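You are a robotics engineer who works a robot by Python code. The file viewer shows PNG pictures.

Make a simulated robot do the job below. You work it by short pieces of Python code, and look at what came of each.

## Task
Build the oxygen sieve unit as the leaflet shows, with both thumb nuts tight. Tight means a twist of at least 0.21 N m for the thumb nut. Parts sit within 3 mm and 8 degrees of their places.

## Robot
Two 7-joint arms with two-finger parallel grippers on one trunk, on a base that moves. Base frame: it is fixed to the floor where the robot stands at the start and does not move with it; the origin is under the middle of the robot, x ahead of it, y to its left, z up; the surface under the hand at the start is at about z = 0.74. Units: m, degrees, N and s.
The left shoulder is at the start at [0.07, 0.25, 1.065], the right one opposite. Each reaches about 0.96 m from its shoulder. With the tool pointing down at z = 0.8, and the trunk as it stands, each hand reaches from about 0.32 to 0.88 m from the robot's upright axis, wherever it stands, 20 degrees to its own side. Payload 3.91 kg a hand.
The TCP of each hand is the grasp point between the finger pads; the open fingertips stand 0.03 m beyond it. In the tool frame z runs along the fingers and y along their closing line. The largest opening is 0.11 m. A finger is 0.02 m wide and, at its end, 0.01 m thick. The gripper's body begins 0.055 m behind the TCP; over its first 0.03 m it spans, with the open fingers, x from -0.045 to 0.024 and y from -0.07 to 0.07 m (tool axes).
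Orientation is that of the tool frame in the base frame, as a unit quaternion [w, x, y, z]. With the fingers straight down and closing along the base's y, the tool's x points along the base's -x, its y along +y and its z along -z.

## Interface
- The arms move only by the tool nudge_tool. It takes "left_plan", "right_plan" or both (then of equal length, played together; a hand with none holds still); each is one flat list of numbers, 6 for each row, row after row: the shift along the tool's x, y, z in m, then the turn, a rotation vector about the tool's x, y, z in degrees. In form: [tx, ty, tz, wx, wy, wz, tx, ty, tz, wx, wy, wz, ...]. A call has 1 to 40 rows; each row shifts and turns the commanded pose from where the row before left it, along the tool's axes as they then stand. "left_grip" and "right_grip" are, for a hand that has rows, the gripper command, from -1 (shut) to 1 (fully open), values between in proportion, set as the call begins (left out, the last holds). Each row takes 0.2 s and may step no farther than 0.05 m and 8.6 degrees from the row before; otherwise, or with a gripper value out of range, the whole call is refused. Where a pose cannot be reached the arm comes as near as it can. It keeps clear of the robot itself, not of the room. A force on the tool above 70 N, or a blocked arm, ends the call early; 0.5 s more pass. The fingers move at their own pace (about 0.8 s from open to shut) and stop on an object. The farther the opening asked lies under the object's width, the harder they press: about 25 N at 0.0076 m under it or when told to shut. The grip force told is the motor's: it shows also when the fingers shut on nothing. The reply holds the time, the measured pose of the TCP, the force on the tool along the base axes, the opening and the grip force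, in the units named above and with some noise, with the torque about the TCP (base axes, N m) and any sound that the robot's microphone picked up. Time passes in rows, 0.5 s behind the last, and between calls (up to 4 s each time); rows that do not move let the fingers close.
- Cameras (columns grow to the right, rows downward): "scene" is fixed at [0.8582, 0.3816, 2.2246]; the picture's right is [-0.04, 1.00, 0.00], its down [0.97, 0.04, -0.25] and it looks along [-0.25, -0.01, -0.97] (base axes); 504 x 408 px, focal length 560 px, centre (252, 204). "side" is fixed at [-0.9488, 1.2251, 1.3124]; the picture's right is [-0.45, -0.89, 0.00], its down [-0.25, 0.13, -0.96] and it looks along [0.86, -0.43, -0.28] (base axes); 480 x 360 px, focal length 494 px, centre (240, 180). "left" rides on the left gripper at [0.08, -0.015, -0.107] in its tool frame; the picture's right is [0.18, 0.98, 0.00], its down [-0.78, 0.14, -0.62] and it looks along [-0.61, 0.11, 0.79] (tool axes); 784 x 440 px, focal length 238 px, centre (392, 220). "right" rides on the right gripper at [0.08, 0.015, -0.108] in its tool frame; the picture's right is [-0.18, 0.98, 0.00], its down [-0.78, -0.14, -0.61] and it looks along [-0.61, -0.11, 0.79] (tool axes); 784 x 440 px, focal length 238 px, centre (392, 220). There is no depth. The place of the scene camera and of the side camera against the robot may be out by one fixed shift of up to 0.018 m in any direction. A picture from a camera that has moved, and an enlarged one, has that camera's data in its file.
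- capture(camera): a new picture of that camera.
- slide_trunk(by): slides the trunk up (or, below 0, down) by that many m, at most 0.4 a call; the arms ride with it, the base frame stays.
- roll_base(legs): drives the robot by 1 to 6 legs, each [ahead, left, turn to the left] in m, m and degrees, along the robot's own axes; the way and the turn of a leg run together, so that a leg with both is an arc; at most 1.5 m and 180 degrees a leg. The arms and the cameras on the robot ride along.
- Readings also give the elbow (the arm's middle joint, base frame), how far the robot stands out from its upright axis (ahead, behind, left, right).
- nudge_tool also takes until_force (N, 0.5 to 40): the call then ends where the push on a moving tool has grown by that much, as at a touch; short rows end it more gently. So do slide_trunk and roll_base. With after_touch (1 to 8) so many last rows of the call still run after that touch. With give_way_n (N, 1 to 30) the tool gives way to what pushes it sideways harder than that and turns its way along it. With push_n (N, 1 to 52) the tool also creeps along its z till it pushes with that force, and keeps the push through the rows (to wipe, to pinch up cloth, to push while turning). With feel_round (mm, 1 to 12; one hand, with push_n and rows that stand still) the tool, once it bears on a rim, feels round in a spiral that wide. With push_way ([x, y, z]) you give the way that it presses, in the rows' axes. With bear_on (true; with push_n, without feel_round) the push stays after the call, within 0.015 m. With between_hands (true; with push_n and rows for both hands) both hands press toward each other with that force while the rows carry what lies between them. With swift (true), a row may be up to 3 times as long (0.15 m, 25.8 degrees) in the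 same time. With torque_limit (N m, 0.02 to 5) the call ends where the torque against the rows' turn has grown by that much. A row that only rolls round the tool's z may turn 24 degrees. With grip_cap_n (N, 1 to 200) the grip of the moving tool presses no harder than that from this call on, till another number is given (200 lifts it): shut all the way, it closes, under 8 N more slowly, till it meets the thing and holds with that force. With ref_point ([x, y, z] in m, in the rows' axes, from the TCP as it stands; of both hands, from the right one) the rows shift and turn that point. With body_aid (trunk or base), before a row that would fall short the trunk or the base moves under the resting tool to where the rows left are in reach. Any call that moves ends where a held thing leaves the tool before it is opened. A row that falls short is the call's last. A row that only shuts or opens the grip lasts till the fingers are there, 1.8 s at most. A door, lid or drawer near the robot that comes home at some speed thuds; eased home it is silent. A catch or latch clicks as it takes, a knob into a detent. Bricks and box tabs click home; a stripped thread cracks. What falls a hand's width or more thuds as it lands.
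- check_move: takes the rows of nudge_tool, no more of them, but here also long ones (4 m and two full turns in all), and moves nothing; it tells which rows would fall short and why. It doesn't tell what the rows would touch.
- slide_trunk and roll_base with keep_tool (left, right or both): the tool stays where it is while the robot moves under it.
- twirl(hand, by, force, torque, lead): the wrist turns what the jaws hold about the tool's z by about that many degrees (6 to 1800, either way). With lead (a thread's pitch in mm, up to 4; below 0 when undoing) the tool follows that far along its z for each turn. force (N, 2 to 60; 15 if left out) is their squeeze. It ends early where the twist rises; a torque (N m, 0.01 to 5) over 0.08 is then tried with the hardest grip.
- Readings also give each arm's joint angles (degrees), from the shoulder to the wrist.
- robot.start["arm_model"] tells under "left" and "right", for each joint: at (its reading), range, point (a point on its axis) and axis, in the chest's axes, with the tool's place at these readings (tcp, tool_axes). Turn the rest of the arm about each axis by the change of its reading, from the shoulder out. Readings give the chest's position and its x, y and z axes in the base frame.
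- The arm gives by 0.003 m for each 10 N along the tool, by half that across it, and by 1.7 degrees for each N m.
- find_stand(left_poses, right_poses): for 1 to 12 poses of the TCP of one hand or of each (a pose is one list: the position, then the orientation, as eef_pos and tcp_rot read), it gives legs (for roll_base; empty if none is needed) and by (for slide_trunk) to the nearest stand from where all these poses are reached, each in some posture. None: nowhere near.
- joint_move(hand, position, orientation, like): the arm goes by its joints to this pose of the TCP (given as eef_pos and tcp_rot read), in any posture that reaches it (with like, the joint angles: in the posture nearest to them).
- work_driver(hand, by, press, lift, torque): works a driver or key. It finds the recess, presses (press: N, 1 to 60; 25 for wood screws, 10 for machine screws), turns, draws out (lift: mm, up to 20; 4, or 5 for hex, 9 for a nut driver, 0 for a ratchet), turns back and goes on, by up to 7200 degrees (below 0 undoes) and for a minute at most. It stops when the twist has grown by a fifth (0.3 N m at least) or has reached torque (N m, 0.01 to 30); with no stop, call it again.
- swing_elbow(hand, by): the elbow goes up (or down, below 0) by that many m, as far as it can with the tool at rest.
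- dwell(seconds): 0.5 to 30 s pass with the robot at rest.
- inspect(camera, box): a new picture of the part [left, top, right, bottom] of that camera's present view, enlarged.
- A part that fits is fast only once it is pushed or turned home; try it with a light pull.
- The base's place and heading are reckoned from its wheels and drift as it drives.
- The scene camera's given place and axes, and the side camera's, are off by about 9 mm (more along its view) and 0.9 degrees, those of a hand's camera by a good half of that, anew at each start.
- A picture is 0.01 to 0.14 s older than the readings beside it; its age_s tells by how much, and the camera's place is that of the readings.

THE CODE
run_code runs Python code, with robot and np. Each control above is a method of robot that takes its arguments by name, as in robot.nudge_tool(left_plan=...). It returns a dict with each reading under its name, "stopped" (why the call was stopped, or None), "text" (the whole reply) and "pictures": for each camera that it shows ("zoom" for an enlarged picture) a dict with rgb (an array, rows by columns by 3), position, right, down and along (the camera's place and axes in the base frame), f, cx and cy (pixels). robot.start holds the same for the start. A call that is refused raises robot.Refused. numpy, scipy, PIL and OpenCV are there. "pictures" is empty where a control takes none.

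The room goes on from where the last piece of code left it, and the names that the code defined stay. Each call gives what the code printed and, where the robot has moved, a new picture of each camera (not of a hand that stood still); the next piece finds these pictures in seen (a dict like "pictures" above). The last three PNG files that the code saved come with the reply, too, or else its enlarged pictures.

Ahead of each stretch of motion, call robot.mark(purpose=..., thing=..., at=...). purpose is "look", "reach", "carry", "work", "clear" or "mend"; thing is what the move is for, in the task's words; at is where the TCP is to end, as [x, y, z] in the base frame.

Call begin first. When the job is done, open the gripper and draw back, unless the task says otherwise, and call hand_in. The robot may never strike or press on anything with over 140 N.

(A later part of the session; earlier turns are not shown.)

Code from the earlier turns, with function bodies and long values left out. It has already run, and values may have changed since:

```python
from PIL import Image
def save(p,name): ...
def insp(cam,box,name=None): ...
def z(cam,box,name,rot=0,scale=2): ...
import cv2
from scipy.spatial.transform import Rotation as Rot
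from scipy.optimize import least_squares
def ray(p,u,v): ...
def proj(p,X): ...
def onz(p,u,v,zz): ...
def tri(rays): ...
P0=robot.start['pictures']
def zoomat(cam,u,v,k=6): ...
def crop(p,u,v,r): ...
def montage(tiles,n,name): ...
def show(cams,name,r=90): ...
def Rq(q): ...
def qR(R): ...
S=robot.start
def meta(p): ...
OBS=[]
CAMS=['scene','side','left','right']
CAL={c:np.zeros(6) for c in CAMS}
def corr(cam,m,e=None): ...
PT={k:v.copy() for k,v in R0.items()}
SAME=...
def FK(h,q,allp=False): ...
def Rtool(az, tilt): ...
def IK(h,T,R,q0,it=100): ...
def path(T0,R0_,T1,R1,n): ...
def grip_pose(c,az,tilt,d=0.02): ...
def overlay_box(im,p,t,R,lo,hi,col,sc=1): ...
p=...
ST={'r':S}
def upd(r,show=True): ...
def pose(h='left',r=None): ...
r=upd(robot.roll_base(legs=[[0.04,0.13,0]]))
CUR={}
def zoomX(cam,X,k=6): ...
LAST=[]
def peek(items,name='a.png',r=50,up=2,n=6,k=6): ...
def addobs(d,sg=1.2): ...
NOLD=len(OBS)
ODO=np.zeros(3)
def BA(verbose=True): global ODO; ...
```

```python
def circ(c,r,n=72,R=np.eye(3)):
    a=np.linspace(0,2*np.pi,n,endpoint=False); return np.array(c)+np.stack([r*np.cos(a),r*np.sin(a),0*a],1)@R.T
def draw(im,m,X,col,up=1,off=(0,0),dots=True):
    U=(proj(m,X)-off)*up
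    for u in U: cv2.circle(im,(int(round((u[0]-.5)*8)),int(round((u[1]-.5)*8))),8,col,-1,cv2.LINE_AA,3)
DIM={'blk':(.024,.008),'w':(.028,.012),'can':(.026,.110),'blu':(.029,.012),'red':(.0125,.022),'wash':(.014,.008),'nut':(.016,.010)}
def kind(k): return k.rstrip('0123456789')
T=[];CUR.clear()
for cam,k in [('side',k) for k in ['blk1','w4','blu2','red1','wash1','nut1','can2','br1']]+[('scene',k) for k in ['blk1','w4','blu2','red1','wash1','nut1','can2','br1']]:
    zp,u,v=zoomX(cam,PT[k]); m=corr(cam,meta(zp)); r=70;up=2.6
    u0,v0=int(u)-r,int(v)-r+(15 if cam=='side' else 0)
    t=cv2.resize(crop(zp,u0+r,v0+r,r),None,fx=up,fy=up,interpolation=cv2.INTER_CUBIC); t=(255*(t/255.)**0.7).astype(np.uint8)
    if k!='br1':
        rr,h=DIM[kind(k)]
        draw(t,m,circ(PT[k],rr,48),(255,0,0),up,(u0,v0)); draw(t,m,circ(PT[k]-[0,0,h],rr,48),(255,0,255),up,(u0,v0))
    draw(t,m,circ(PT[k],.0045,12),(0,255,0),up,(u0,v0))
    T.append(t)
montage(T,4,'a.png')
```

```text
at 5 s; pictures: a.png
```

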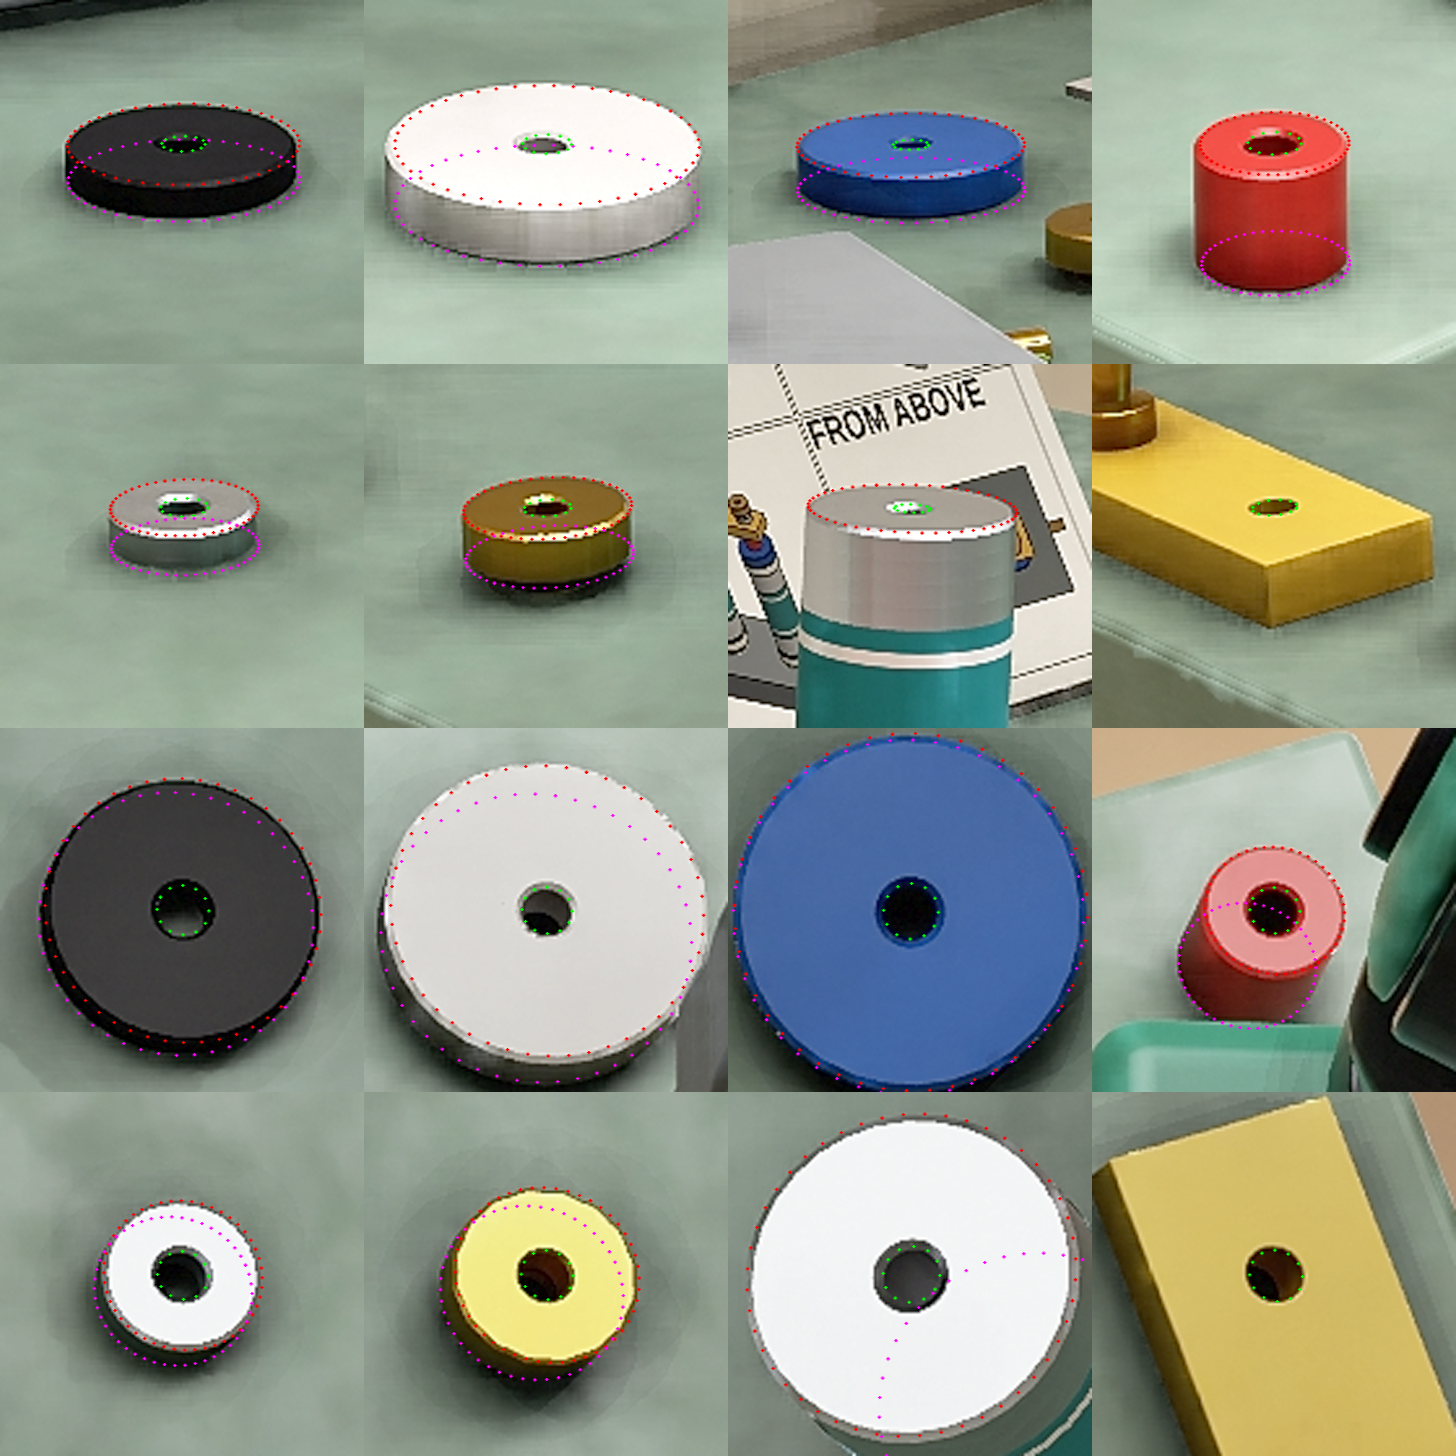

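```python
DIM.update(w=(.0285,.012),can=(.0265,.110),red=(.0127,.022))
TZ=0.738
from scipy.spatial.transform import Slerp
def dense(way,blend=0.04):
    # way: list of (pos,R); straight legs with rounded corners; returns dense pos, Rot
    P=np.array([w[0] for w in way],float); Rs=Rot.from_matrix(np.array([w[1] for w in way]))
    L=np.array([max(np.linalg.norm(P[i+1]-P[i]),1e-4,0.05*(Rs[i].inv()*Rs[i+1]).magnitude()) for i in range(len(P)-1)])
    cs=np.concatenate([[0],np.cumsum(L)]); s=np.linspace(0,cs[-1],1500)
    X=np.stack([np.interp(s,cs,P[:,j]) for j in range(3)],1)
    for i in range(1,len(P)-1):
        bl=way[i][2] if len(way[i])>2 else blend
        a=min(bl,L[i-1]/2);b=min(bl,L[i]/2)
        if a<1e-4 or b<1e-4: continue
        m=(s>=cs[i]-a)&(s<=cs[i]+b);u=((s[m]-cs[i]+a)/(a+b))[:,None]
        p0=P[i]+(P[i-1]-P[i])*a/L[i-1];p2=P[i]+(P[i+1]-P[i])*b/L[i]
        X[m]=(1-u)**2*p0+2*u*(1-u)*P[i]+u**2*p2
    return X,Slerp(cs,Rs)(np.clip(s,0,cs[-1]))
def plan(way,h='left',vmax=0.045,wmax=7.5,acc=0.015,n=None,start=None):
    T0,R0_=start or pose(h)
    X,Rs=dense([(T0,R0_)]+list(way))
    dl=np.linalg.norm(np.diff(X,axis=0),axis=1); da=np.degrees((Rs[:-1].inv()*Rs[1:]).magnitude())
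    c=np.concatenate([[0],np.cumsum(np.maximum(dl,da*vmax/wmax)+1e-9)])
    N=n or 1
    while True:
        i=np.arange(N); prof=np.minimum(vmax,np.minimum((i+.7)*acc,(N-i-.3)*acc))
        if prof.sum()>=c[-1] or n: break
        N+=1
    sv=np.cumsum(prof)/prof.sum()*c[-1]
    idx=np.interp(sv,c,np.arange(len(c)))
    Xs=np.stack([np.interp(idx,np.arange(len(c)),X[:,j]) for j in range(3)],1)
    Rr=Slerp(np.arange(len(c)),Rs)(np.clip(idx,0,len(c)-1)).as_matrix()
    rows=[];T,R=T0,R0_
    for t,r in zip(Xs,Rr):
        rows+=list(R.T@(t-T))+list(np.degrees(Rot.from_matrix(R.T@r).as_rotvec()));T,R=t,r
    return [round(float(x),6) for x in rows]
def gw(w): return float(np.clip(w/0.11*2-1,-1,1))
def go(way,grip=None,vmax=0.045,acc=0.015,check=True,**kw):
    rows=plan(way,vmax=vmax,acc=acc)
    if check:
        t=robot.check_move(left_plan=rows)['text']
        if 'every row is in reach' not in t: print('CHECK:',t); raise RuntimeError('reach')
    if grip is not None: kw['left_grip']=grip
    r=upd(robot.nudge_tool(left_plan=rows,**kw))
    T,R=pose(); print('   rows',len(rows)//6,'err mm',((T-way[-1][0])*1000).round(1),'deg',np.degrees(Rot.from_matrix(R@way[-1][1].T).as_rotvec()).round(2))
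    return r
def grip(g,**kw): return upd(robot.nudge_tool(left_plan=[0.]*6,left_grip=g,**kw))
def L3(x): return [round(float(v),4) for v in x]
UP=np.array([0,0,1.])
CORNER=np.array([.01,0,.03])
Rt=Rtool(0,40)
G=np.array([*PT['blk1'][:2],TZ+.0012])-Rt@CORNER
robot.mark(purpose='reach',thing='black disc',at=L3(G))
r=go([(G+UP*.16,Rtool(0,32)),(G+UP*.03,Rt)],grip=gw(.074))
```

```text
t 8.4 stop: None pos [0.4038 0.6129 0.8   ] F [-0.5, 0.5, 0.1] M [0.01, -0.02, -0.05] w 0.0737 gf 0.0
   q [-38.2, 29.6, 23.2, 121.0, 38.7, -49.9, -3.1] elb [-0.088, 0.5864, 0.9645] chest [0.0425, 0.1331, 1.2455]
   rows 12 err mm [-1.9 -0.3  1.4] deg [ 0.04  0.23 -0.11]
at 8 s; pictures: scene, left, side
```

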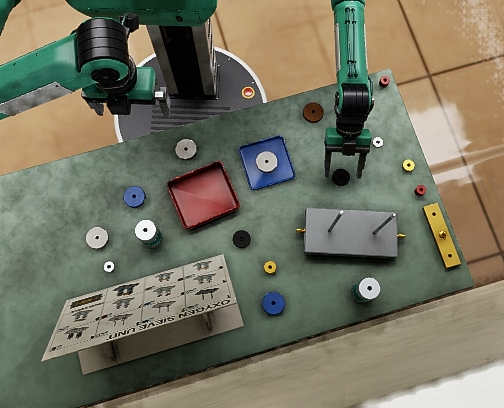

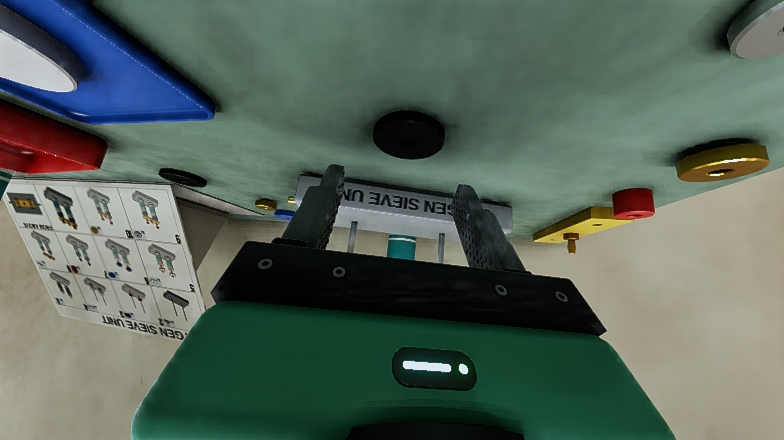

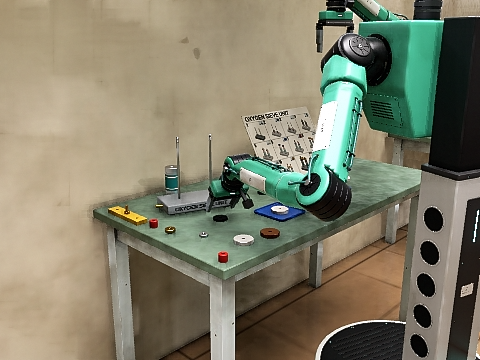

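```python
c=robot.capture(camera='left'); print(c.keys()); print(c['text'])
T,R=pose()
w=ST['r']['left_width']/2
peek([('left','blk1'),('left','nut1'),('left','red2'),('left','blk2'),('left','nut2'),('scene','blk1'),('scene',T+R@[-.01,w,.03]),('scene',T+R@[-.01,-w,.03]),('left',T+R@[.01,w,.03]),('left',T+R@[.01,-w,.03]),('side',T+R@[.01,w,.03]),('side',T+R@[.01,-w,.03])],r=60,up=2,n=6)
```

```text
dict_keys(['stopped', 'text', 'taken', 'pictures'])
taken
at 8 s; pictures: a.png
```

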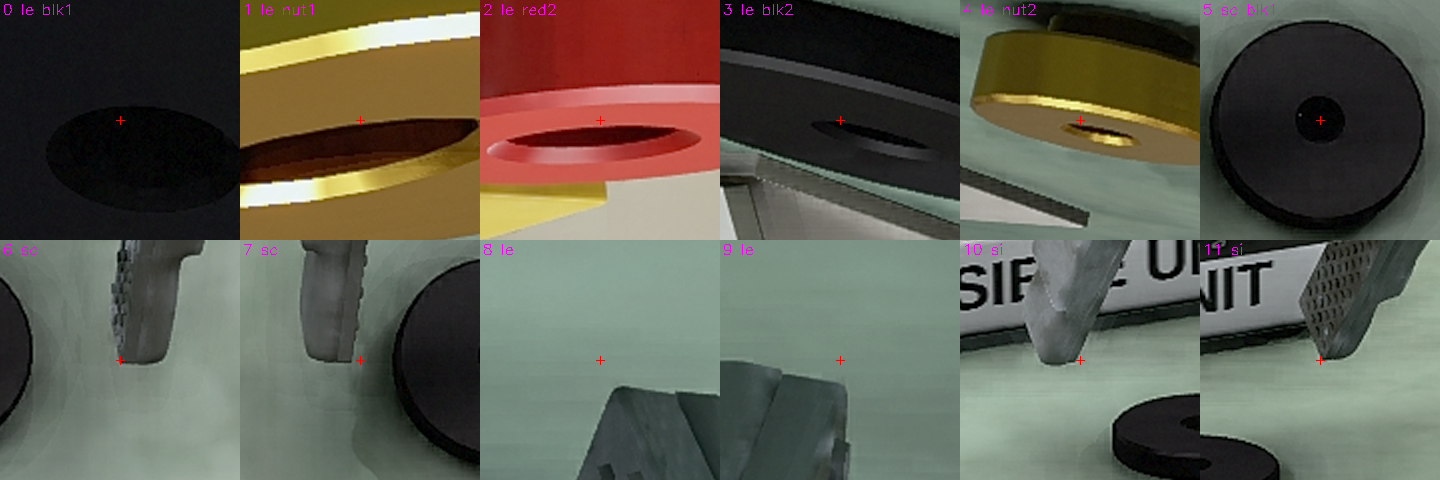

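```python
def camB(p):
    B=np.stack([p['right'],p['down'],p['along']],1);U,_,Vt=np.linalg.svd(B);return U@Vt
for r in [S,ST['r']]:
    p=r['pictures']['left'];T,R=pose('left',r)
    print(R.T@(p['position']-T),'\n',R.T@camB(p),p['age_s'])
p=S['pictures']['left'];T,R=pose('left',S)
CT=R.T@(p['position']-T);CR=R.T@camB(p)
def tcp_from(p):
    R=camB(p)@CR.T; return np.array(p['position'])-R@CT,R
print(pose()[0])
for i in range(4):
    p=robot.capture(camera='left')['pictures']['left'];T,R=tcp_from(p);print(T,np.degrees(Rot.from_matrix(R@Rt.T).as_rotvec()),p['position'])
print(G+UP*.03)
```

```text
[ 0.0794 -0.0144 -0.1066] 
 [[ 0.1761 -0.7763 -0.6053]
 [ 0.9844  0.1374  0.1102]
 [-0.0024 -0.6152  0.7883]] 0.043
Traceback (most recent call last):
  File "code19", line 5, in <module>
    p=r['pictures']['left'];T,R=pose('left',r)
      ~~~~~~~~~~~~~^^^^^^^^
KeyError: 'left'
at 8 s; pictures: none, as the robot has not moved
```

```python
p=S['pictures']['left'];T,R=pose('left',S)
CT=R.T@(p['position']-T);CR=R.T@camB(p)
def tcp_from(p):
    R=camB(p)@CR.T; return np.array(p['position'])-R@CT,R
T,R=pose();print(T,ST['r']['left_tcp_rot'],np.degrees(Rot.from_matrix(R@Rt.T).as_rotvec()))
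for p in [seen['left']]+[robot.capture(camera='left')['pictures']['left'] for i in range(3)]:
    T,R=tcp_from(p);print(T,np.degrees(Rot.from_matrix(R@Rt.T).as_rotvec()),p['position'],p['age_s'])
print(G+UP*.03)
```

```text
[0.4038 0.6129 0.8   ] [0.34, 0.001, 0.94, 0.0] [ 0.0392  0.2297 -0.1077]
[0.4045 0.6138 0.8008] [-0.1041  0.2152 -0.0764] [0.2752 0.5997 0.8319] 0.015
[0.4045 0.6138 0.8008] [-0.1041  0.2152 -0.0764] [0.2752 0.5997 0.8319] 0.015
[0.4045 0.6138 0.8008] [-0.1041  0.2152 -0.0764] [0.2752 0.5997 0.8319] 0.015
[0.4045 0.6138 0.8008] [-0.1041  0.2152 -0.0764] [0.2752 0.5997 0.8319] 0.015
[0.4057 0.6132 0.7986]
at 8 s; pictures: none, as the robot has not moved
```

```python
def mount(h):
    s=-1 if h=='left' else 1
    r=np.array([-s*0.1783,0.984,0]);r/=np.linalg.norm(r)
    a=np.array([-0.6045,-s*0.1096,0.789]);a-=r*(a@r);a/=np.linalg.norm(a)
    return np.array([0.080,s*0.0145,-0.1075]),np.stack([r,np.cross(a,r),a],1)
def tcp_from(p,h='left'):
    ct,cr=mount(h);R=camB(p)@cr.T; return np.array(p['position'])-R@ct,R
m2={h:[o[1] for o in OBS[NOLD:] if o[0]==h][0] for h in('left','right')}
data=[('left',P0['left'],S['left_eef_pos'],S['left_tcp_rot']),('right',P0['right'],S['right_eef_pos'],S['right_tcp_rot']),('left',m2['left'],[0.4372,0.6437,1.188],[-0.001,-0.002,1.0,-0.001]),('right',m2['right'],[0.4634,0.1593,1.2869],[-0.001,0,1,0]),('left',seen['left'],ST['r']['left_eef_pos'],ST['r']['left_tcp_rot'])]
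for h,p,t,q in data:
    T,R=tcp_from(p,h);print(h,(R.T@(np.array(t)-T)*1000).round(2),np.degrees(Rot.from_matrix(R.T@Rq(q)).as_rotvec()).round(2))
```

```text
left [ 0.66 -0.24 -0.8 ] [ 0.14  0.04 -0.13]
right [-0.08  0.08 -0.49] [-0.09  0.07 -0.01]
left [-0.81 -0.5   0.69] [ 0.01  0.05 -0.23]
right [ 0.2   0.89 -0.35] [-0.2   0.12 -0.02]
left [ 1.69 -1.17 -0.64] [ 0.06  0.05 -0.01]
at 8 s; pictures: none, as the robot has not moved
```

```python
addobs({0:(37,39)},4); addobs({2:(-6,25),3:(35,20),4:(19,15)},2.5)
# re-express start fingertip marks in the camera-derived tool frame
j=0
for i,o in enumerate(OBS):
    if not isinstance(o[4],str):
        h=o[0];T0,R0_=pose(h,S);loc=R0_.T@(o[4]-T0);loc[1]+=np.sign(loc[1])*0.0005
        T1,R1=tcp_from(o[1],h);OBS[i]=o[:4]+(T1+R1@loc,o[5])
T1,R1=tcp_from(LAST[8][1]);w=0.0737/2+0.0005
for i,s,(a,b) in[(8,1,(15,24)),(9,-1,(7,21))]:
    cam,m,u,v,key,up=LAST[i];OBS.append((cam,m,u+a/up,v+b/up,T1+R1@[.01,s*w,.03],8))
for i,s,(a,b) in[(6,1,(0,3)),(7,-1,(-8,2))]:
    cam,m,u,v,key,up=LAST[i];OBS.append((cam,m,u+a/up,v+b/up,T1+R1@[-.01,s*w,.03],2))
BA()
```

```text
odo [0.0007 0.0015 0.0008]
scene [ 6.1215 12.0949 16.7549] [-0.2214  0.1265  0.5018]
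side [-10.7266   7.5372  -2.0898] [ 0.0631 -0.0109  0.023 ]
left [-5.0424 -0.6155 -2.4683] [-0.567  -0.3383  0.4229]
right [-9.4507 -0.3814 15.1543] [0.2594 0.5451 0.5091]
blk1 [0.4179 0.6146 0.7477] [0.5 0.5 0.5]
blk2 [0.5982 0.3514 0.7477] [0.7 0.5 0.5]
w1 [0.3838 0.4106 0.755 ] [0.6 0.5 0.9]
w2 [0.3539 0.1892 0.7509] [0.8 0.5 0.6]
w3 [ 0.6088 -0.0297  0.7508] [1.1 0.7 0.6]
w4 [0.2208 0.6318 0.751 ] [0.9 0.8 0.6]
can1 [0.7264 0.6659 0.8504] [0.6 0.7 0.6]
can2 [0.6024 0.116  0.8498] [0.8 0.6 0.5]
blu1 [0.4934 0.0586 0.7508] [0.9 0.6 0.7]
blu2 [0.7627 0.4397 0.7509] [0.8 0.8 0.7]
red1 [0.1339 0.7367 0.7619] [1.1 0.9 0.6]
red2 [0.4501 0.8265 0.7621] [0.6 0.6 0.5]
wash1 [0.3142 0.7161 0.7474] [0.6 0.6 0.7]
wash2 [0.6833 0.0085 0.7473] [1.1 0.8 0.8]
nut1 [0.3802 0.7969 0.755 ] [0.6 0.6 0.6]
nut2 [0.6712 0.4286 0.7551] [0.7 0.6 0.5]
br1 [0.5151 0.8597 0.7544] [0.7 0.6 0.7]
br2 [0.625  0.8966 0.7544] [0.8 0.7 0.7]
tipA [0.5744 0.578  0.99  ] [0.5 0.4 0.6]
tipB [0.5767 0.6942 0.99  ] [0.5 0.5 0.6]
footA [0.5744 0.5781 0.7762] [0.6 0.5 0.9]
footB [0.5767 0.6943 0.7763] [0.6 0.6 0.9]
c1 [0.5148 0.5191 0.7762] [2.3 1.9 0.9]
c2 [0.519  0.7558 0.7761] [2.3 1.8 1. ]
c3 [0.6351 0.7539 0.7762] [2.3 1.8 1. ]
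c4 [0.6309 0.5166 0.7761] [2.2 1.9 1. ]
rms 0.5642129995821301
left can2 [-0.8243  2.4003]
right blk2 [0.7884 2.2841]
right can1 [-2.4541 -1.0603]
side nut2 [-0.3776 -3.0496]
left blk1 [-9.0985 -0.4348]
left blk2 [-5.9639 -2.4539]
at 8 s; pictures: none, as the robot has not moved
```

```python
TZ=0.7396
pose_read=pose
def pose(h='left',r=None):
    if r is not None: return np.array(r[h+'_eef_pos'],float),Rq(r[h+'_tcp_rot'])
    return tcp_from(robot.capture(camera=h)['pictures'][h],h)
G=np.array([*PT['blk1'][:2],TZ+.0012])-Rt@CORNER
robot.mark(purpose='reach',thing='black disc',at=L3(G))
r=go([(G,Rt)],until_force=4,acc=0.008)
print(np.array(r['left_eef_pos'])-pose()[0])
r=grip(-1)
print(pose()[0],G,np.array(r['left_eef_pos'])-pose()[0])
def look(cam,X,k=6,name='a.png',sc=1.5,gam=0.6):
    CUR.clear();zp,u,v=zoomX(cam,X,k)
    im=cv2.resize(zp['rgb'].astype(np.uint8),None,fx=sc,fy=sc,interpolation=cv2.INTER_CUBIC);im=(255*(im/255.)**gam).astype(np.uint8)
    if name: Image.fromarray(im).save(name)
    return im,corr(cam,meta(zp))
look('left',PT['blk1'],5,'a.png');look('scene',PT['blk1'],8,'b.png');look('side',PT['blk1'],8,'c.png');
```

```text
t 10.0 stop: None pos [0.4044 0.6142 0.7695] F [-0.1, 0.3, -0.7] M [0.0, -0.02, 0.0] w 0.0737 gf 0.0
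   q [-37.4, 28.6, 20.7, 116.7, 38.2, -45.6, -5.3] elb [-0.0873, 0.5807, 0.9619] chest [0.0425, 0.1331, 1.2455]
   rows 4 err mm [-1.5  0.6  1.2] deg [ 0.01 -0.31 -0.09]
[-0.0004 -0.001  -0.0019]
t 11.2 stop: None pos [0.405  0.6156 0.7707] F [-0.3, -1.0, 0.1] M [0.0, 0.0, -0.03] w 0.0467 gf 25.3
   q [-37.3, 28.9, 20.7, 116.5, 38.7, -45.6, -5.3] elb [-0.0847, 0.5799, 0.9588] chest [0.0425, 0.1329, 1.2455]
[0.4044 0.6157 0.7701] [0.4063 0.6146 0.7702] [ 0.0006 -0.0001  0.0006]
at 11 s; pictures: scene, left, side, a.png, b.png, c.png
```

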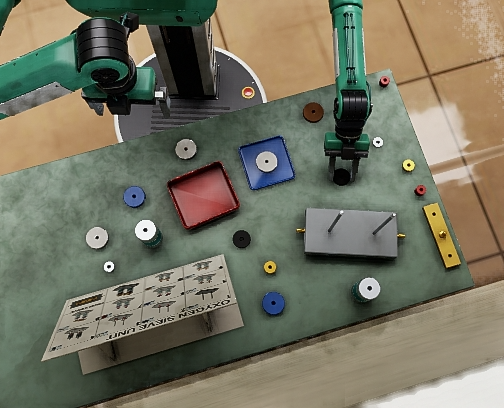

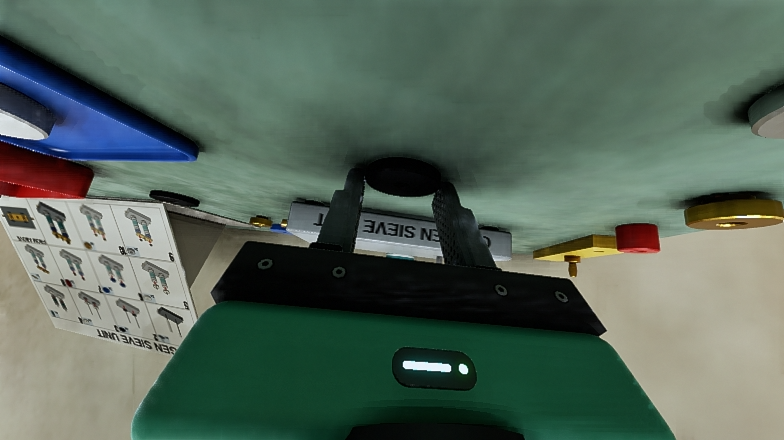

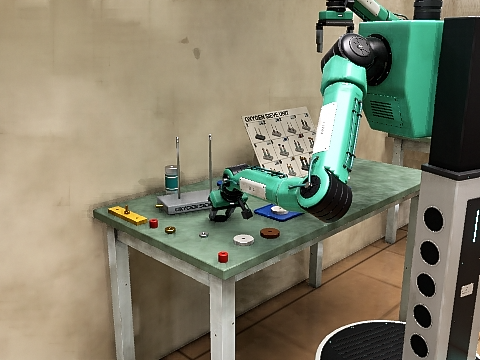

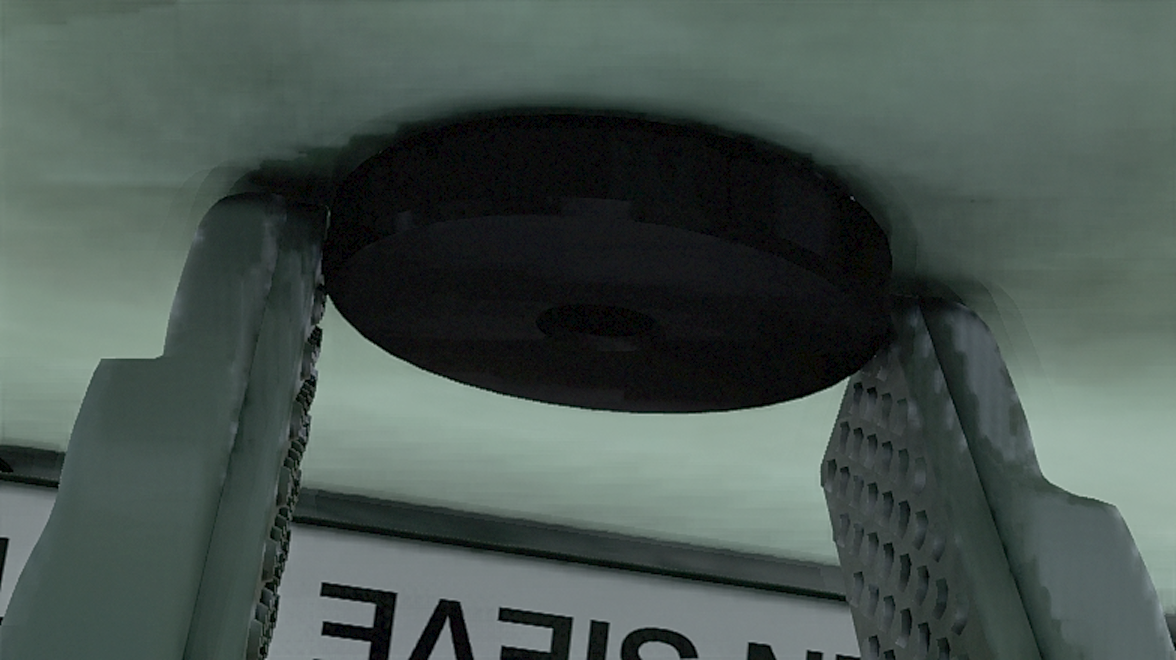

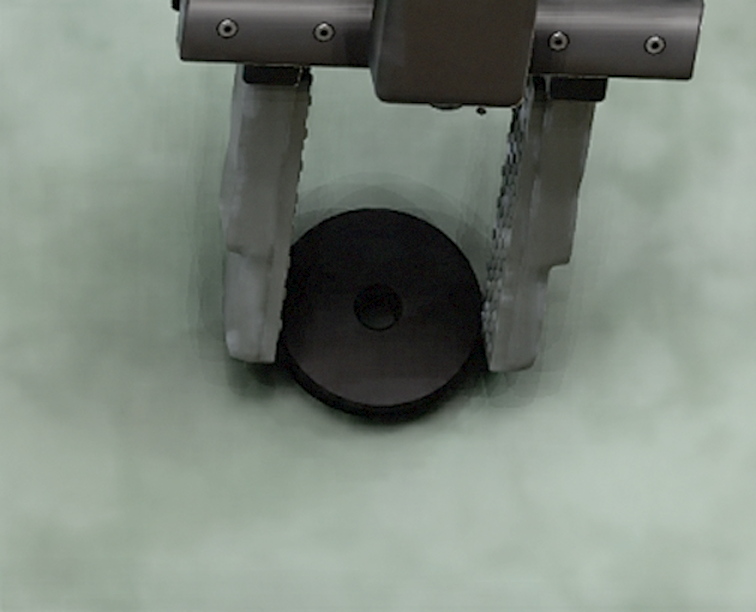

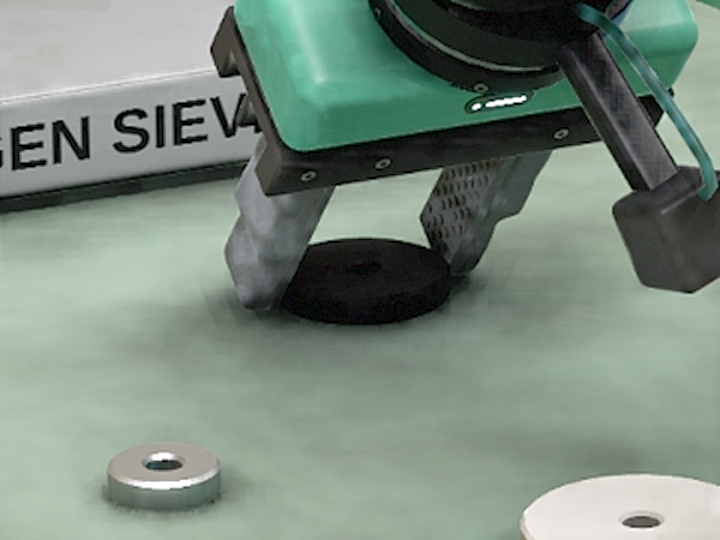

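```python
HO=Rt.T@np.array([0.0133,0,-0.0308])   # held part's bottom centre in tool frame
def tcp_for(X,R): return np.array(X)-R@HO
B=PT['tipB'].copy();A=PT['tipA'].copy()
H=tcp_for(B+UP*.006,Rt)
robot.mark(purpose='carry',thing='black disc onto the left rod',at=L3(tcp_for(PT['footB'],Rt)))
T,R=pose()
r=go([(T+[0.005,0.005,.08],Rt),(H+[-.08,-.01,.03],Rt),(H+[0,0,.02],Rt,0.015),(H,Rt)])
def rodview(X,cams=('left','scene','right','side'),rr=.024,h=.008,name='a.png',marks=True):
    tiles=[]
    T,R=pose();C=T+R@HO
    for cam in cams:
        CUR.clear();o=zoomX(cam,X+UP*.005,{'left':6,'scene':10,'right':12,'side':12}[cam])
        if o is None: continue
        zp,u,v=o;m=corr(cam,meta(zp));sc=800/zp['rgb'].shape[1]
        im=cv2.resize(zp['rgb'].astype(np.uint8),None,fx=sc,fy=sc,interpolation=cv2.INTER_CUBIC);im=(255*(im/255.)**.6).astype(np.uint8)
        if marks:
            draw(im,m,circ(C,rr,60),(255,0,255),sc);draw(im,m,circ(C+UP*h,rr,60),(255,0,0),sc);draw(im,m,circ(C+UP*h,.0055,16),(255,0,0),sc)
            draw(im,m,circ(X,.0028,12),(0,255,0),sc)
            for d in(.01,.02,.03): draw(im,m,circ(X-UP*d,.004,12),(0,255,255),sc)
        t=np.zeros((650,800,3),np.uint8);t[:min(650,im.shape[0])]=im[:650];tiles.append(t)
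    montage(tiles,2,name);print('held bottom',C,'minus target',((C-X)*1000).round(1))
rodview(B)
```

```text
t 14.1 stop: None pos [0.5644 0.6937 1.0264] F [0.1, -0.4, -0.4] M [-0.03, -0.02, 0.01] w 0.0467 gf 25.2
   q [-14.5, 63.7, 23.5, 113.4, 60.2, -66.6, 12.4] elb [0.0864, 0.7438, 1.0784] chest [0.0453, 0.1346, 1.2472]
   rows 12 err mm [ 0.9  0.2 -0.1] deg [ 0.29 -0.31  0.3 ]
held bottom [0.5777 0.6946 0.996 ] minus target [1.1 0.4 6. ]
at 14 s; pictures: scene, left, side, a.png
```

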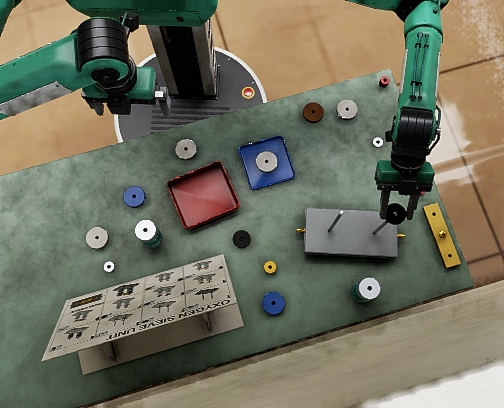

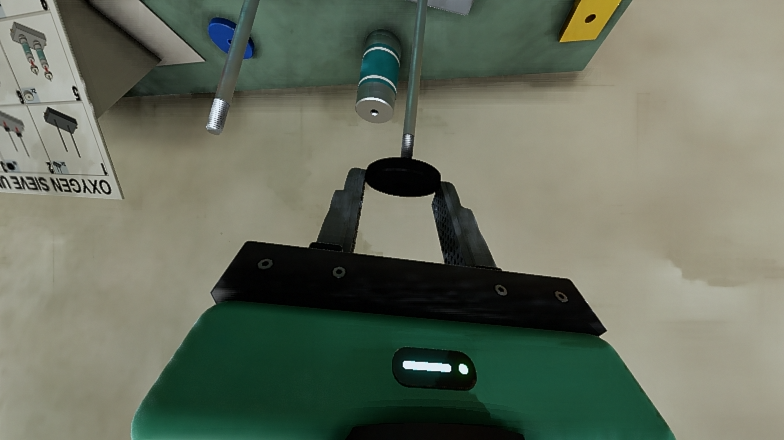

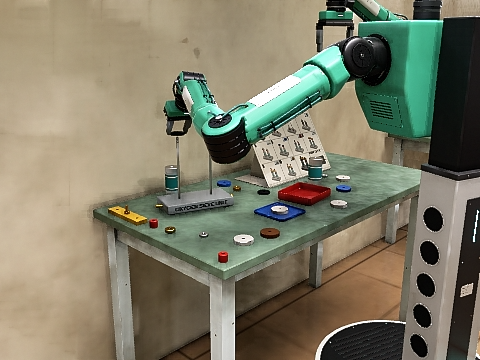

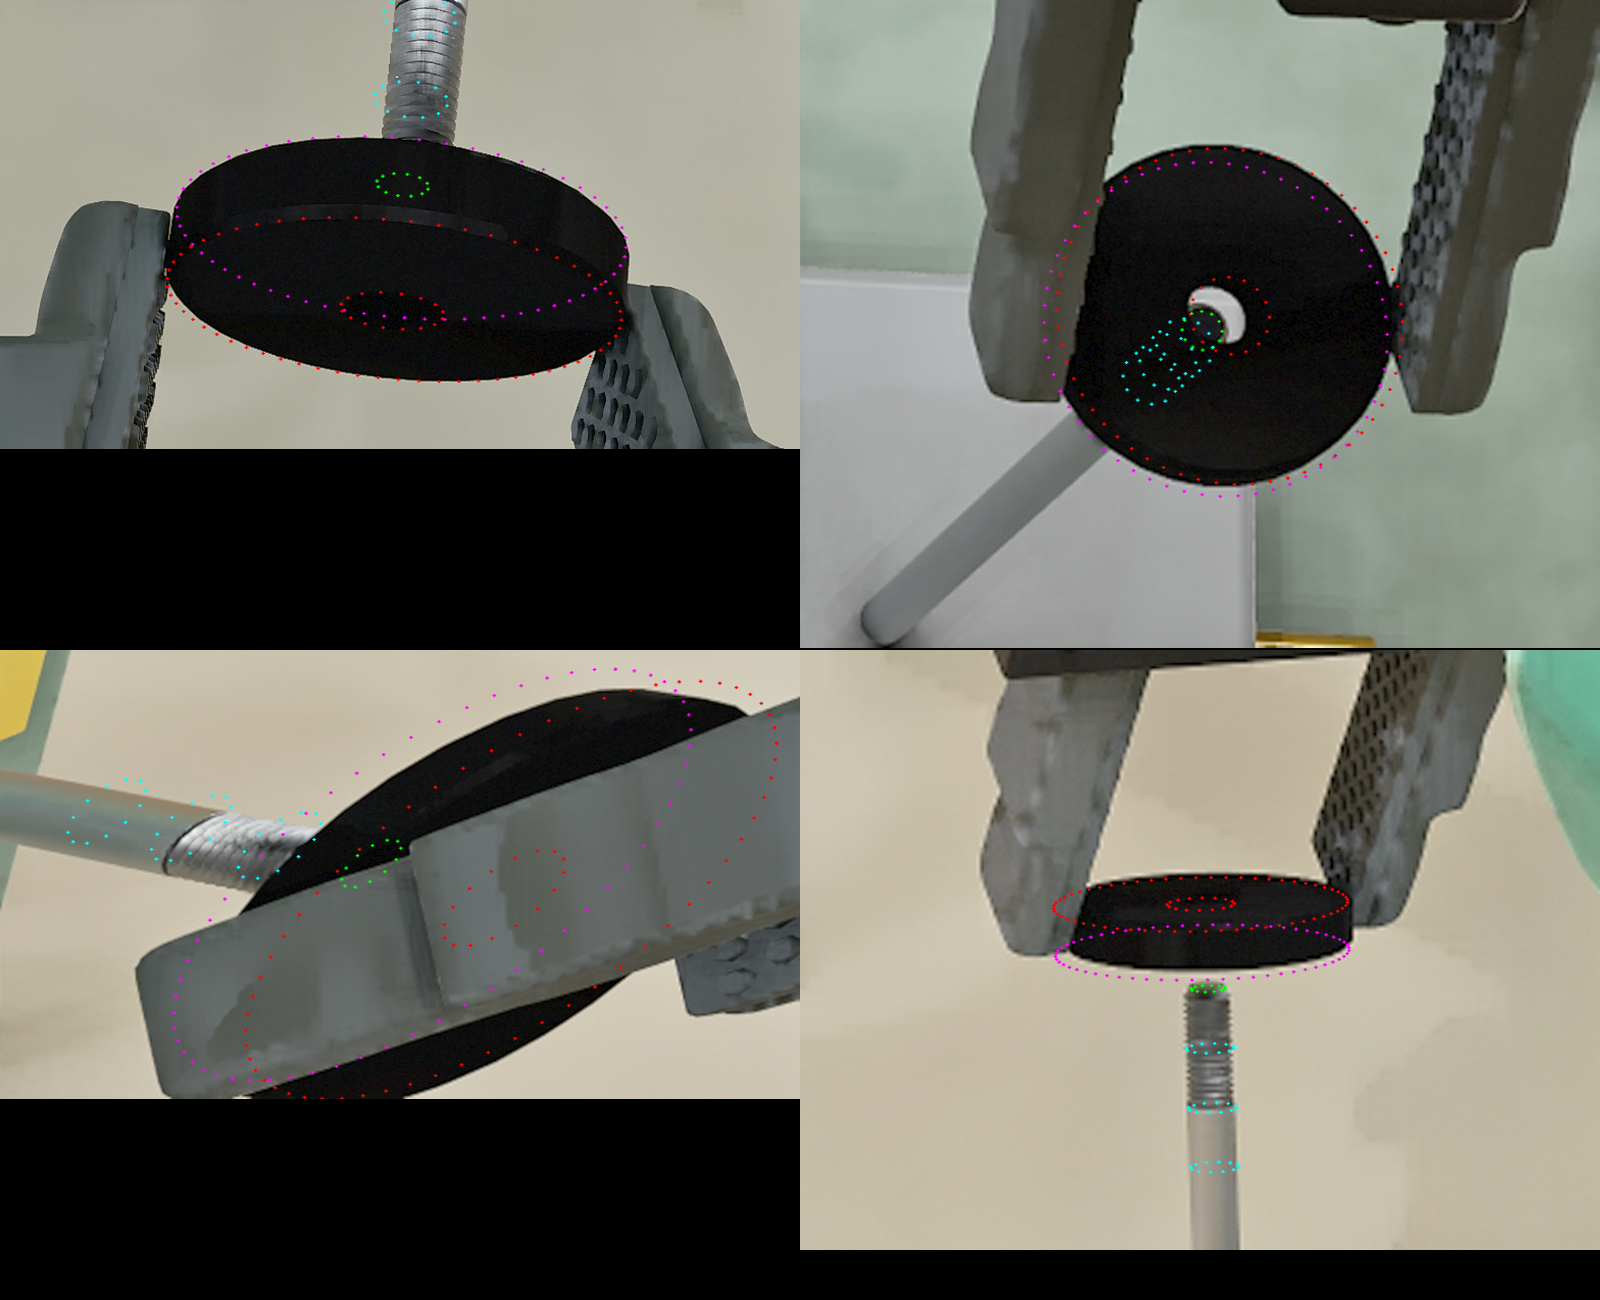

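```python
def rel(moves,**kw):
    # moves: list of base-frame shifts (one row each), no turn
    T,R=pose();rows=[]
    for d in moves: rows+=list(R.T@np.array(d,float))+[0,0,0]
    return upd(robot.nudge_tool(left_plan=[round(float(x),6) for x in rows],**kw))
robot.mark(purpose='carry',thing='black disc down the left rod',at=L3(tcp_for(PT['footB'],Rt)))
r=rel([(-.0005,.0006,-.003),(0,0,-.01),(0,0,-.02),(0,0,-.03)],until_force=4)
print(r['text'])
```

```text
t 16.1 stop: stopped in row 4 (left hand): the force on the tool changed by as much as was asked; the commanded pose now lies on the row's line, as far along as the tool got pos [0.5624 0.6939 0.9999] F [1.7, 0.4, 1.1] M [0.03, -0.05, 0.0] w 0.0467 gf 24.9
   q [-15.7, 61.6, 22.1, 112.8, 57.8, -64.1, 11.5] elb [0.0768, 0.7369, 1.0635] chest [0.0456, 0.1347, 1.2472]
time: 16.1
left_eef_pos: [0.5624, 0.6939, 0.9999]
left_tcp_rot: [0.345, -0.002, 0.938, 0.004]
left_contact_force: [1.7, 0.4, 1.1]
left_ft_torque: [0.03, -0.05, 0.0]
left_width: 0.0467
left_finger_force: 24.9
left_joint angles: [-15.7, 61.6, 22.1, 112.8, 57.8, -64.1, 11.5]
left_elbow: [0.0768, 0.7369, 1.0635]
right_eef_pos: [0.4631, 0.1607, 1.2868]
right_tcp_rot: [-0.001, 0.0, 1.0, 0.0]
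right_contact_force: [0.0, 0.8, -0.5]
right_ft_torque: [-0.03, 0.0, -0.03]
right_width: 0.1099
right_finger_force: 0.1
right_joint angles: [98.6, 10.4, -62.7, 105.0, -73.0, 115.1, -79.6]
right_elbow: [0.5034, -0.1708, 1.3124]
left joints allow a turn about the tool's z of: [190.0, -320.0]
trunk travel left (down, up): [-0.683, 0.257]
robot x, y, heading: [0.0357, 0.1326, 0.2]
stands out: [0.551, 0.29, 0.684, 0.373]
chest position: [0.0456, 0.1347, 1.2472]
chest axes: [[1.0, 0.0002, -0.0031], [-0.0002, 1.0, -0.002], [0.0031, 0.002, 1.0]]
stopped in row 4 (left hand): the force on the tool changed by as much as was asked; the commanded pose now lies on the row's line, as far along as the tool got
at 16 s; pictures: scene, left, side
```

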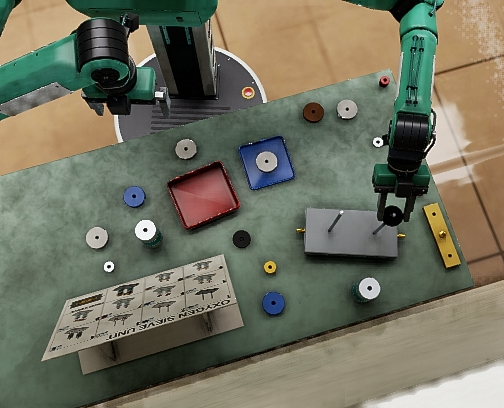

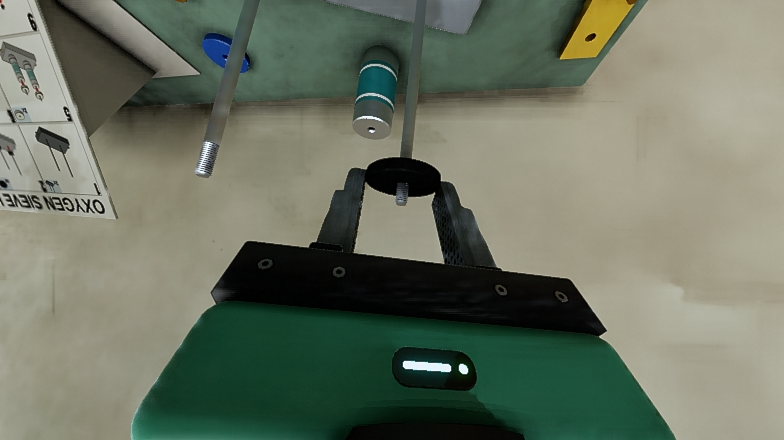

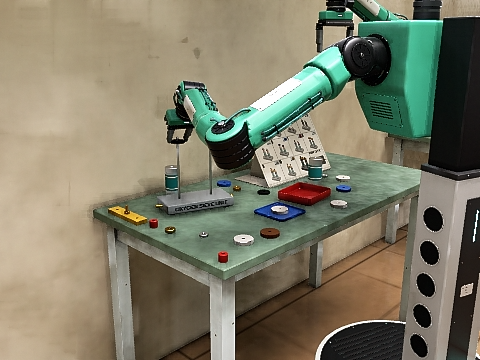

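```python
r=rel([(.001,.0002,-.01)]+[(0,0,-.04)]*4+[(0,0,-.03)],until_force=8)
T,R=pose();print(T+R@HO)
rodview(T+R@HO,cams=('left','scene','side'))
```

```text
t 21.9 stop: stopped in row 5 (left hand): the force on the tool changed by as much as was asked; the commanded pose now lies on the row's line, as far along as the tool got pos [0.5623 0.694  0.8784] F [4.2, 0.6, -1.8] M [0.06, -0.05, 0.0] w 0.0467 gf 25.2
   q [-15.5, 54.2, 11.8, 104.8, 50.4, -52.5, 6.5] elb [0.0708, 0.7101, 1.02] chest [0.0438, 0.1349, 1.2468]
[0.5771 0.6938 0.848 ]
held bottom [0.5771 0.6938 0.848 ] minus target [0. 0. 0.]
at 22 s; pictures: scene, left, side, a.png
```

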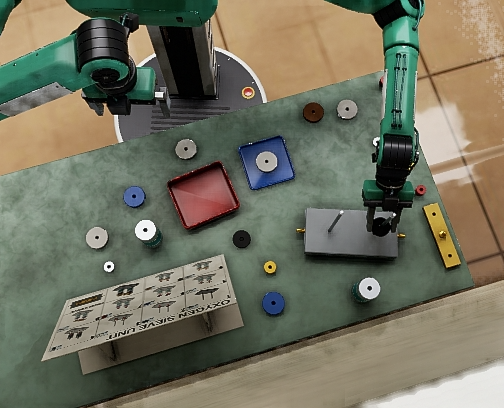

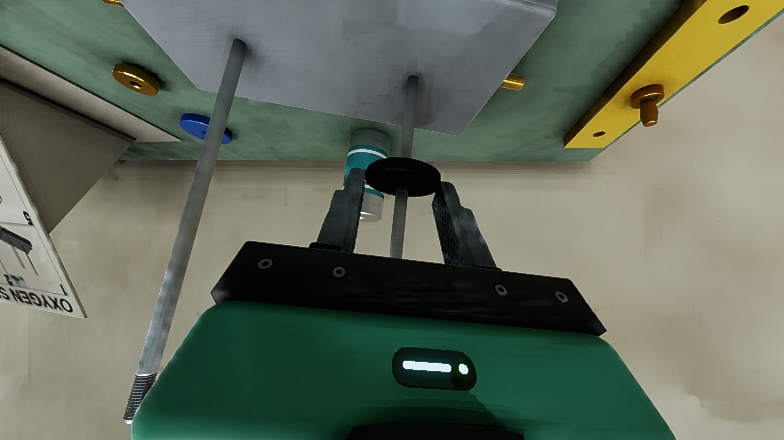

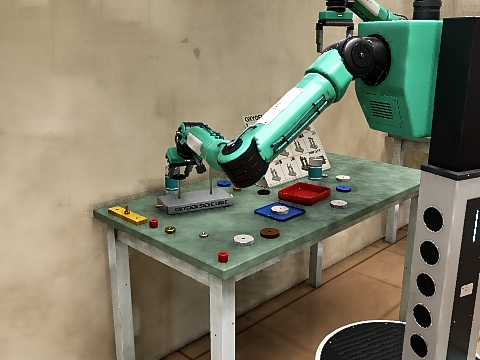

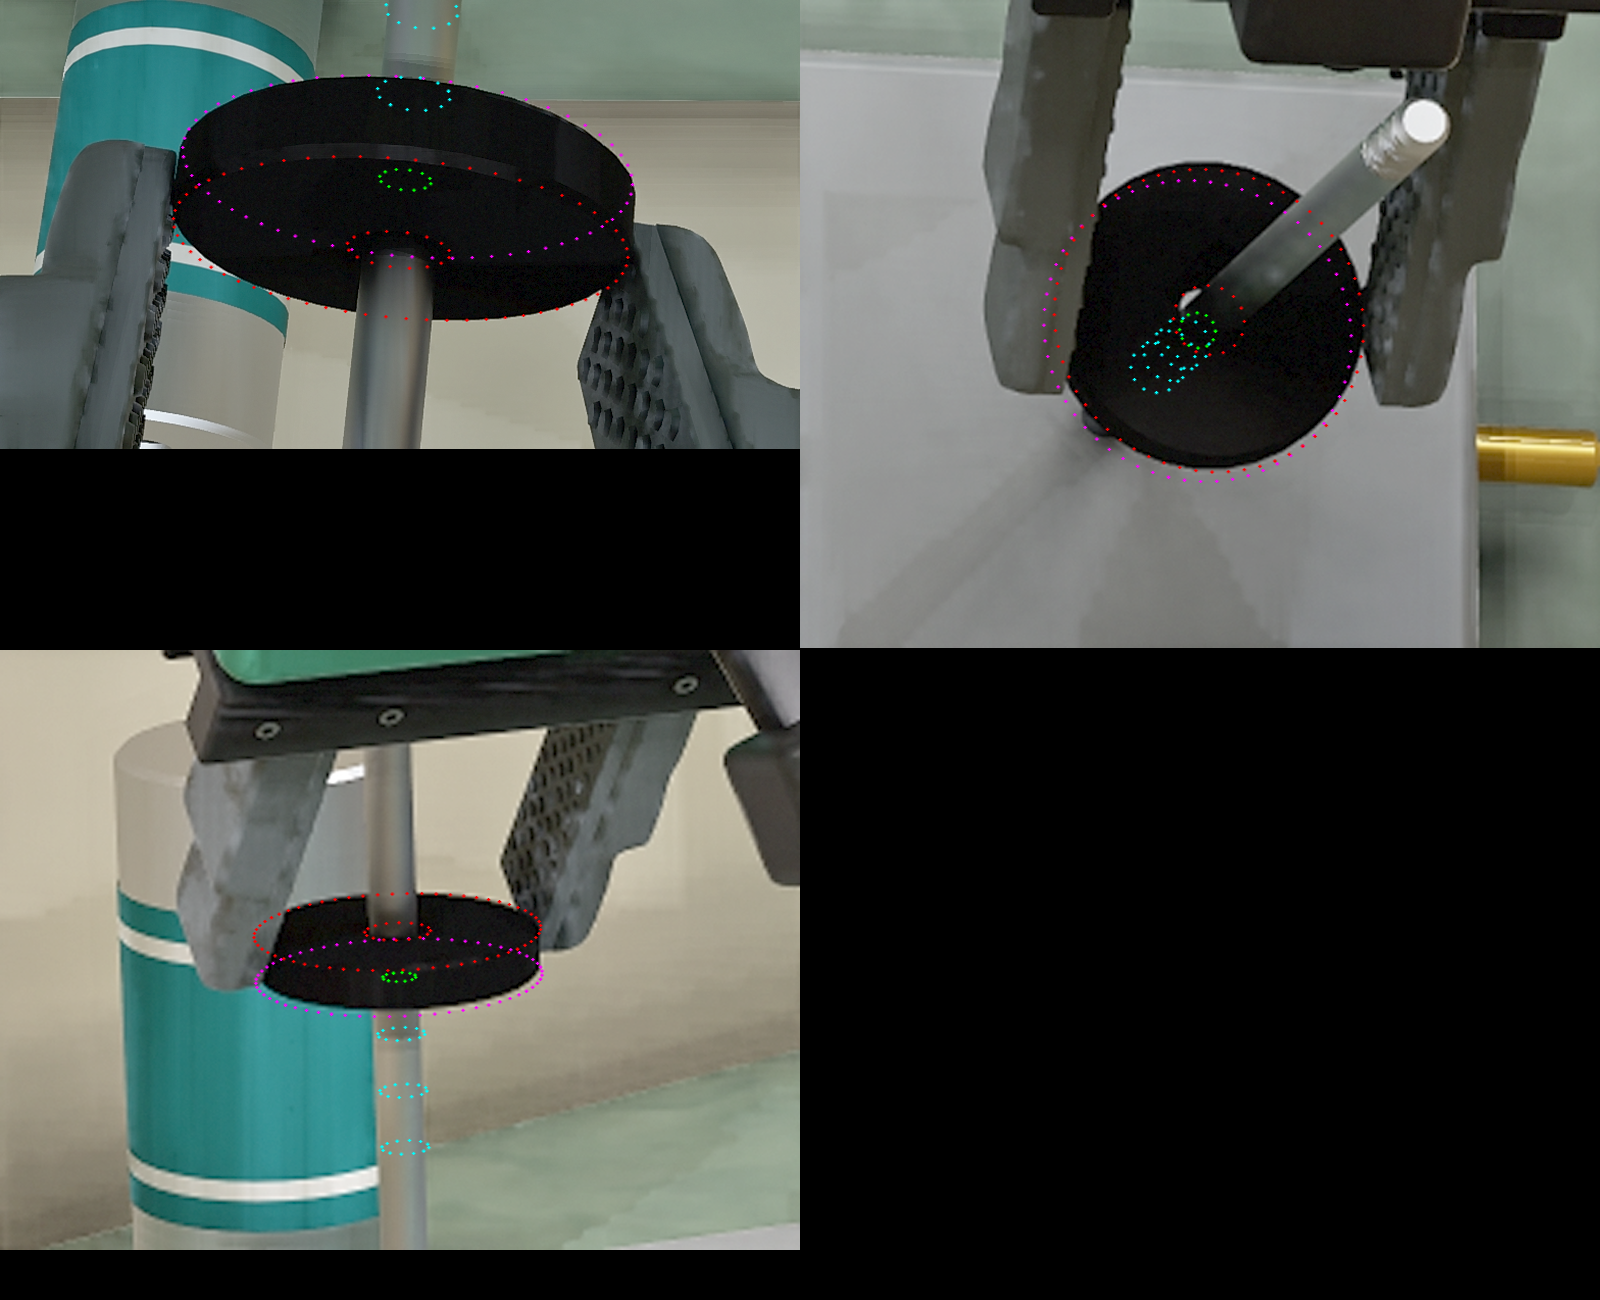

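```python
CMD={'R':Rot.from_rotvec(np.radians([0.2,0.05,0.04])).as_matrix()@Rt}
def rel(moves,**kw):
    R=CMD['R'];rows=[]
    for d in moves: rows+=list(R.T@np.array(d,float))+[0,0,0]
    return upd(robot.nudge_tool(left_plan=[round(float(x),6) for x in rows],**kw))
r=rel([(.0007,0,-.01),(0,0,-.02),(0,0,-.02),(0,0,-.015),(0,0,-.01)],until_force=8,give_way_n=3)
T,R=pose();print(T+R@HO,np.degrees(Rot.from_matrix(R@Rt.T).as_rotvec()))
print(r['text'].split('\n')[-2:])
rodview(PT['footB'],cams=('left','scene','side'))
```

```text
t 24.8 stop: stopped in row 4 (left hand): the force on the tool changed by as much as was asked; the commanded pose now lies on the row's line, as far along as the tool got pos [0.5637 0.6933 0.8278] F [0.1, 1.9, -1.3] M [0.03, -0.04, 0.03] w 0.0467 gf 24.6
   q [-14.0, 51.0, 7.6, 99.8, 48.3, -47.8, 4.0] elb [0.0687, 0.6941, 0.9993] chest [0.0433, 0.1348, 1.2468]
[0.5764 0.6953 0.7974] [ 0.3039 -0.2397  0.1474]
['chest axes: [[1.0, 0.0002, -0.0031], [-0.0003, 1.0, -0.002], [0.0031, 0.002, 1.0]]', "stopped in row 4 (left hand): the force on the tool changed by as much as was asked; the commanded pose now lies on the row's line, as far along as the tool got"]
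held bottom [0.5764 0.6953 0.7974] minus target [-0.3  1.  21.1]
at 25 s; pictures: scene, left, side, a.png
```

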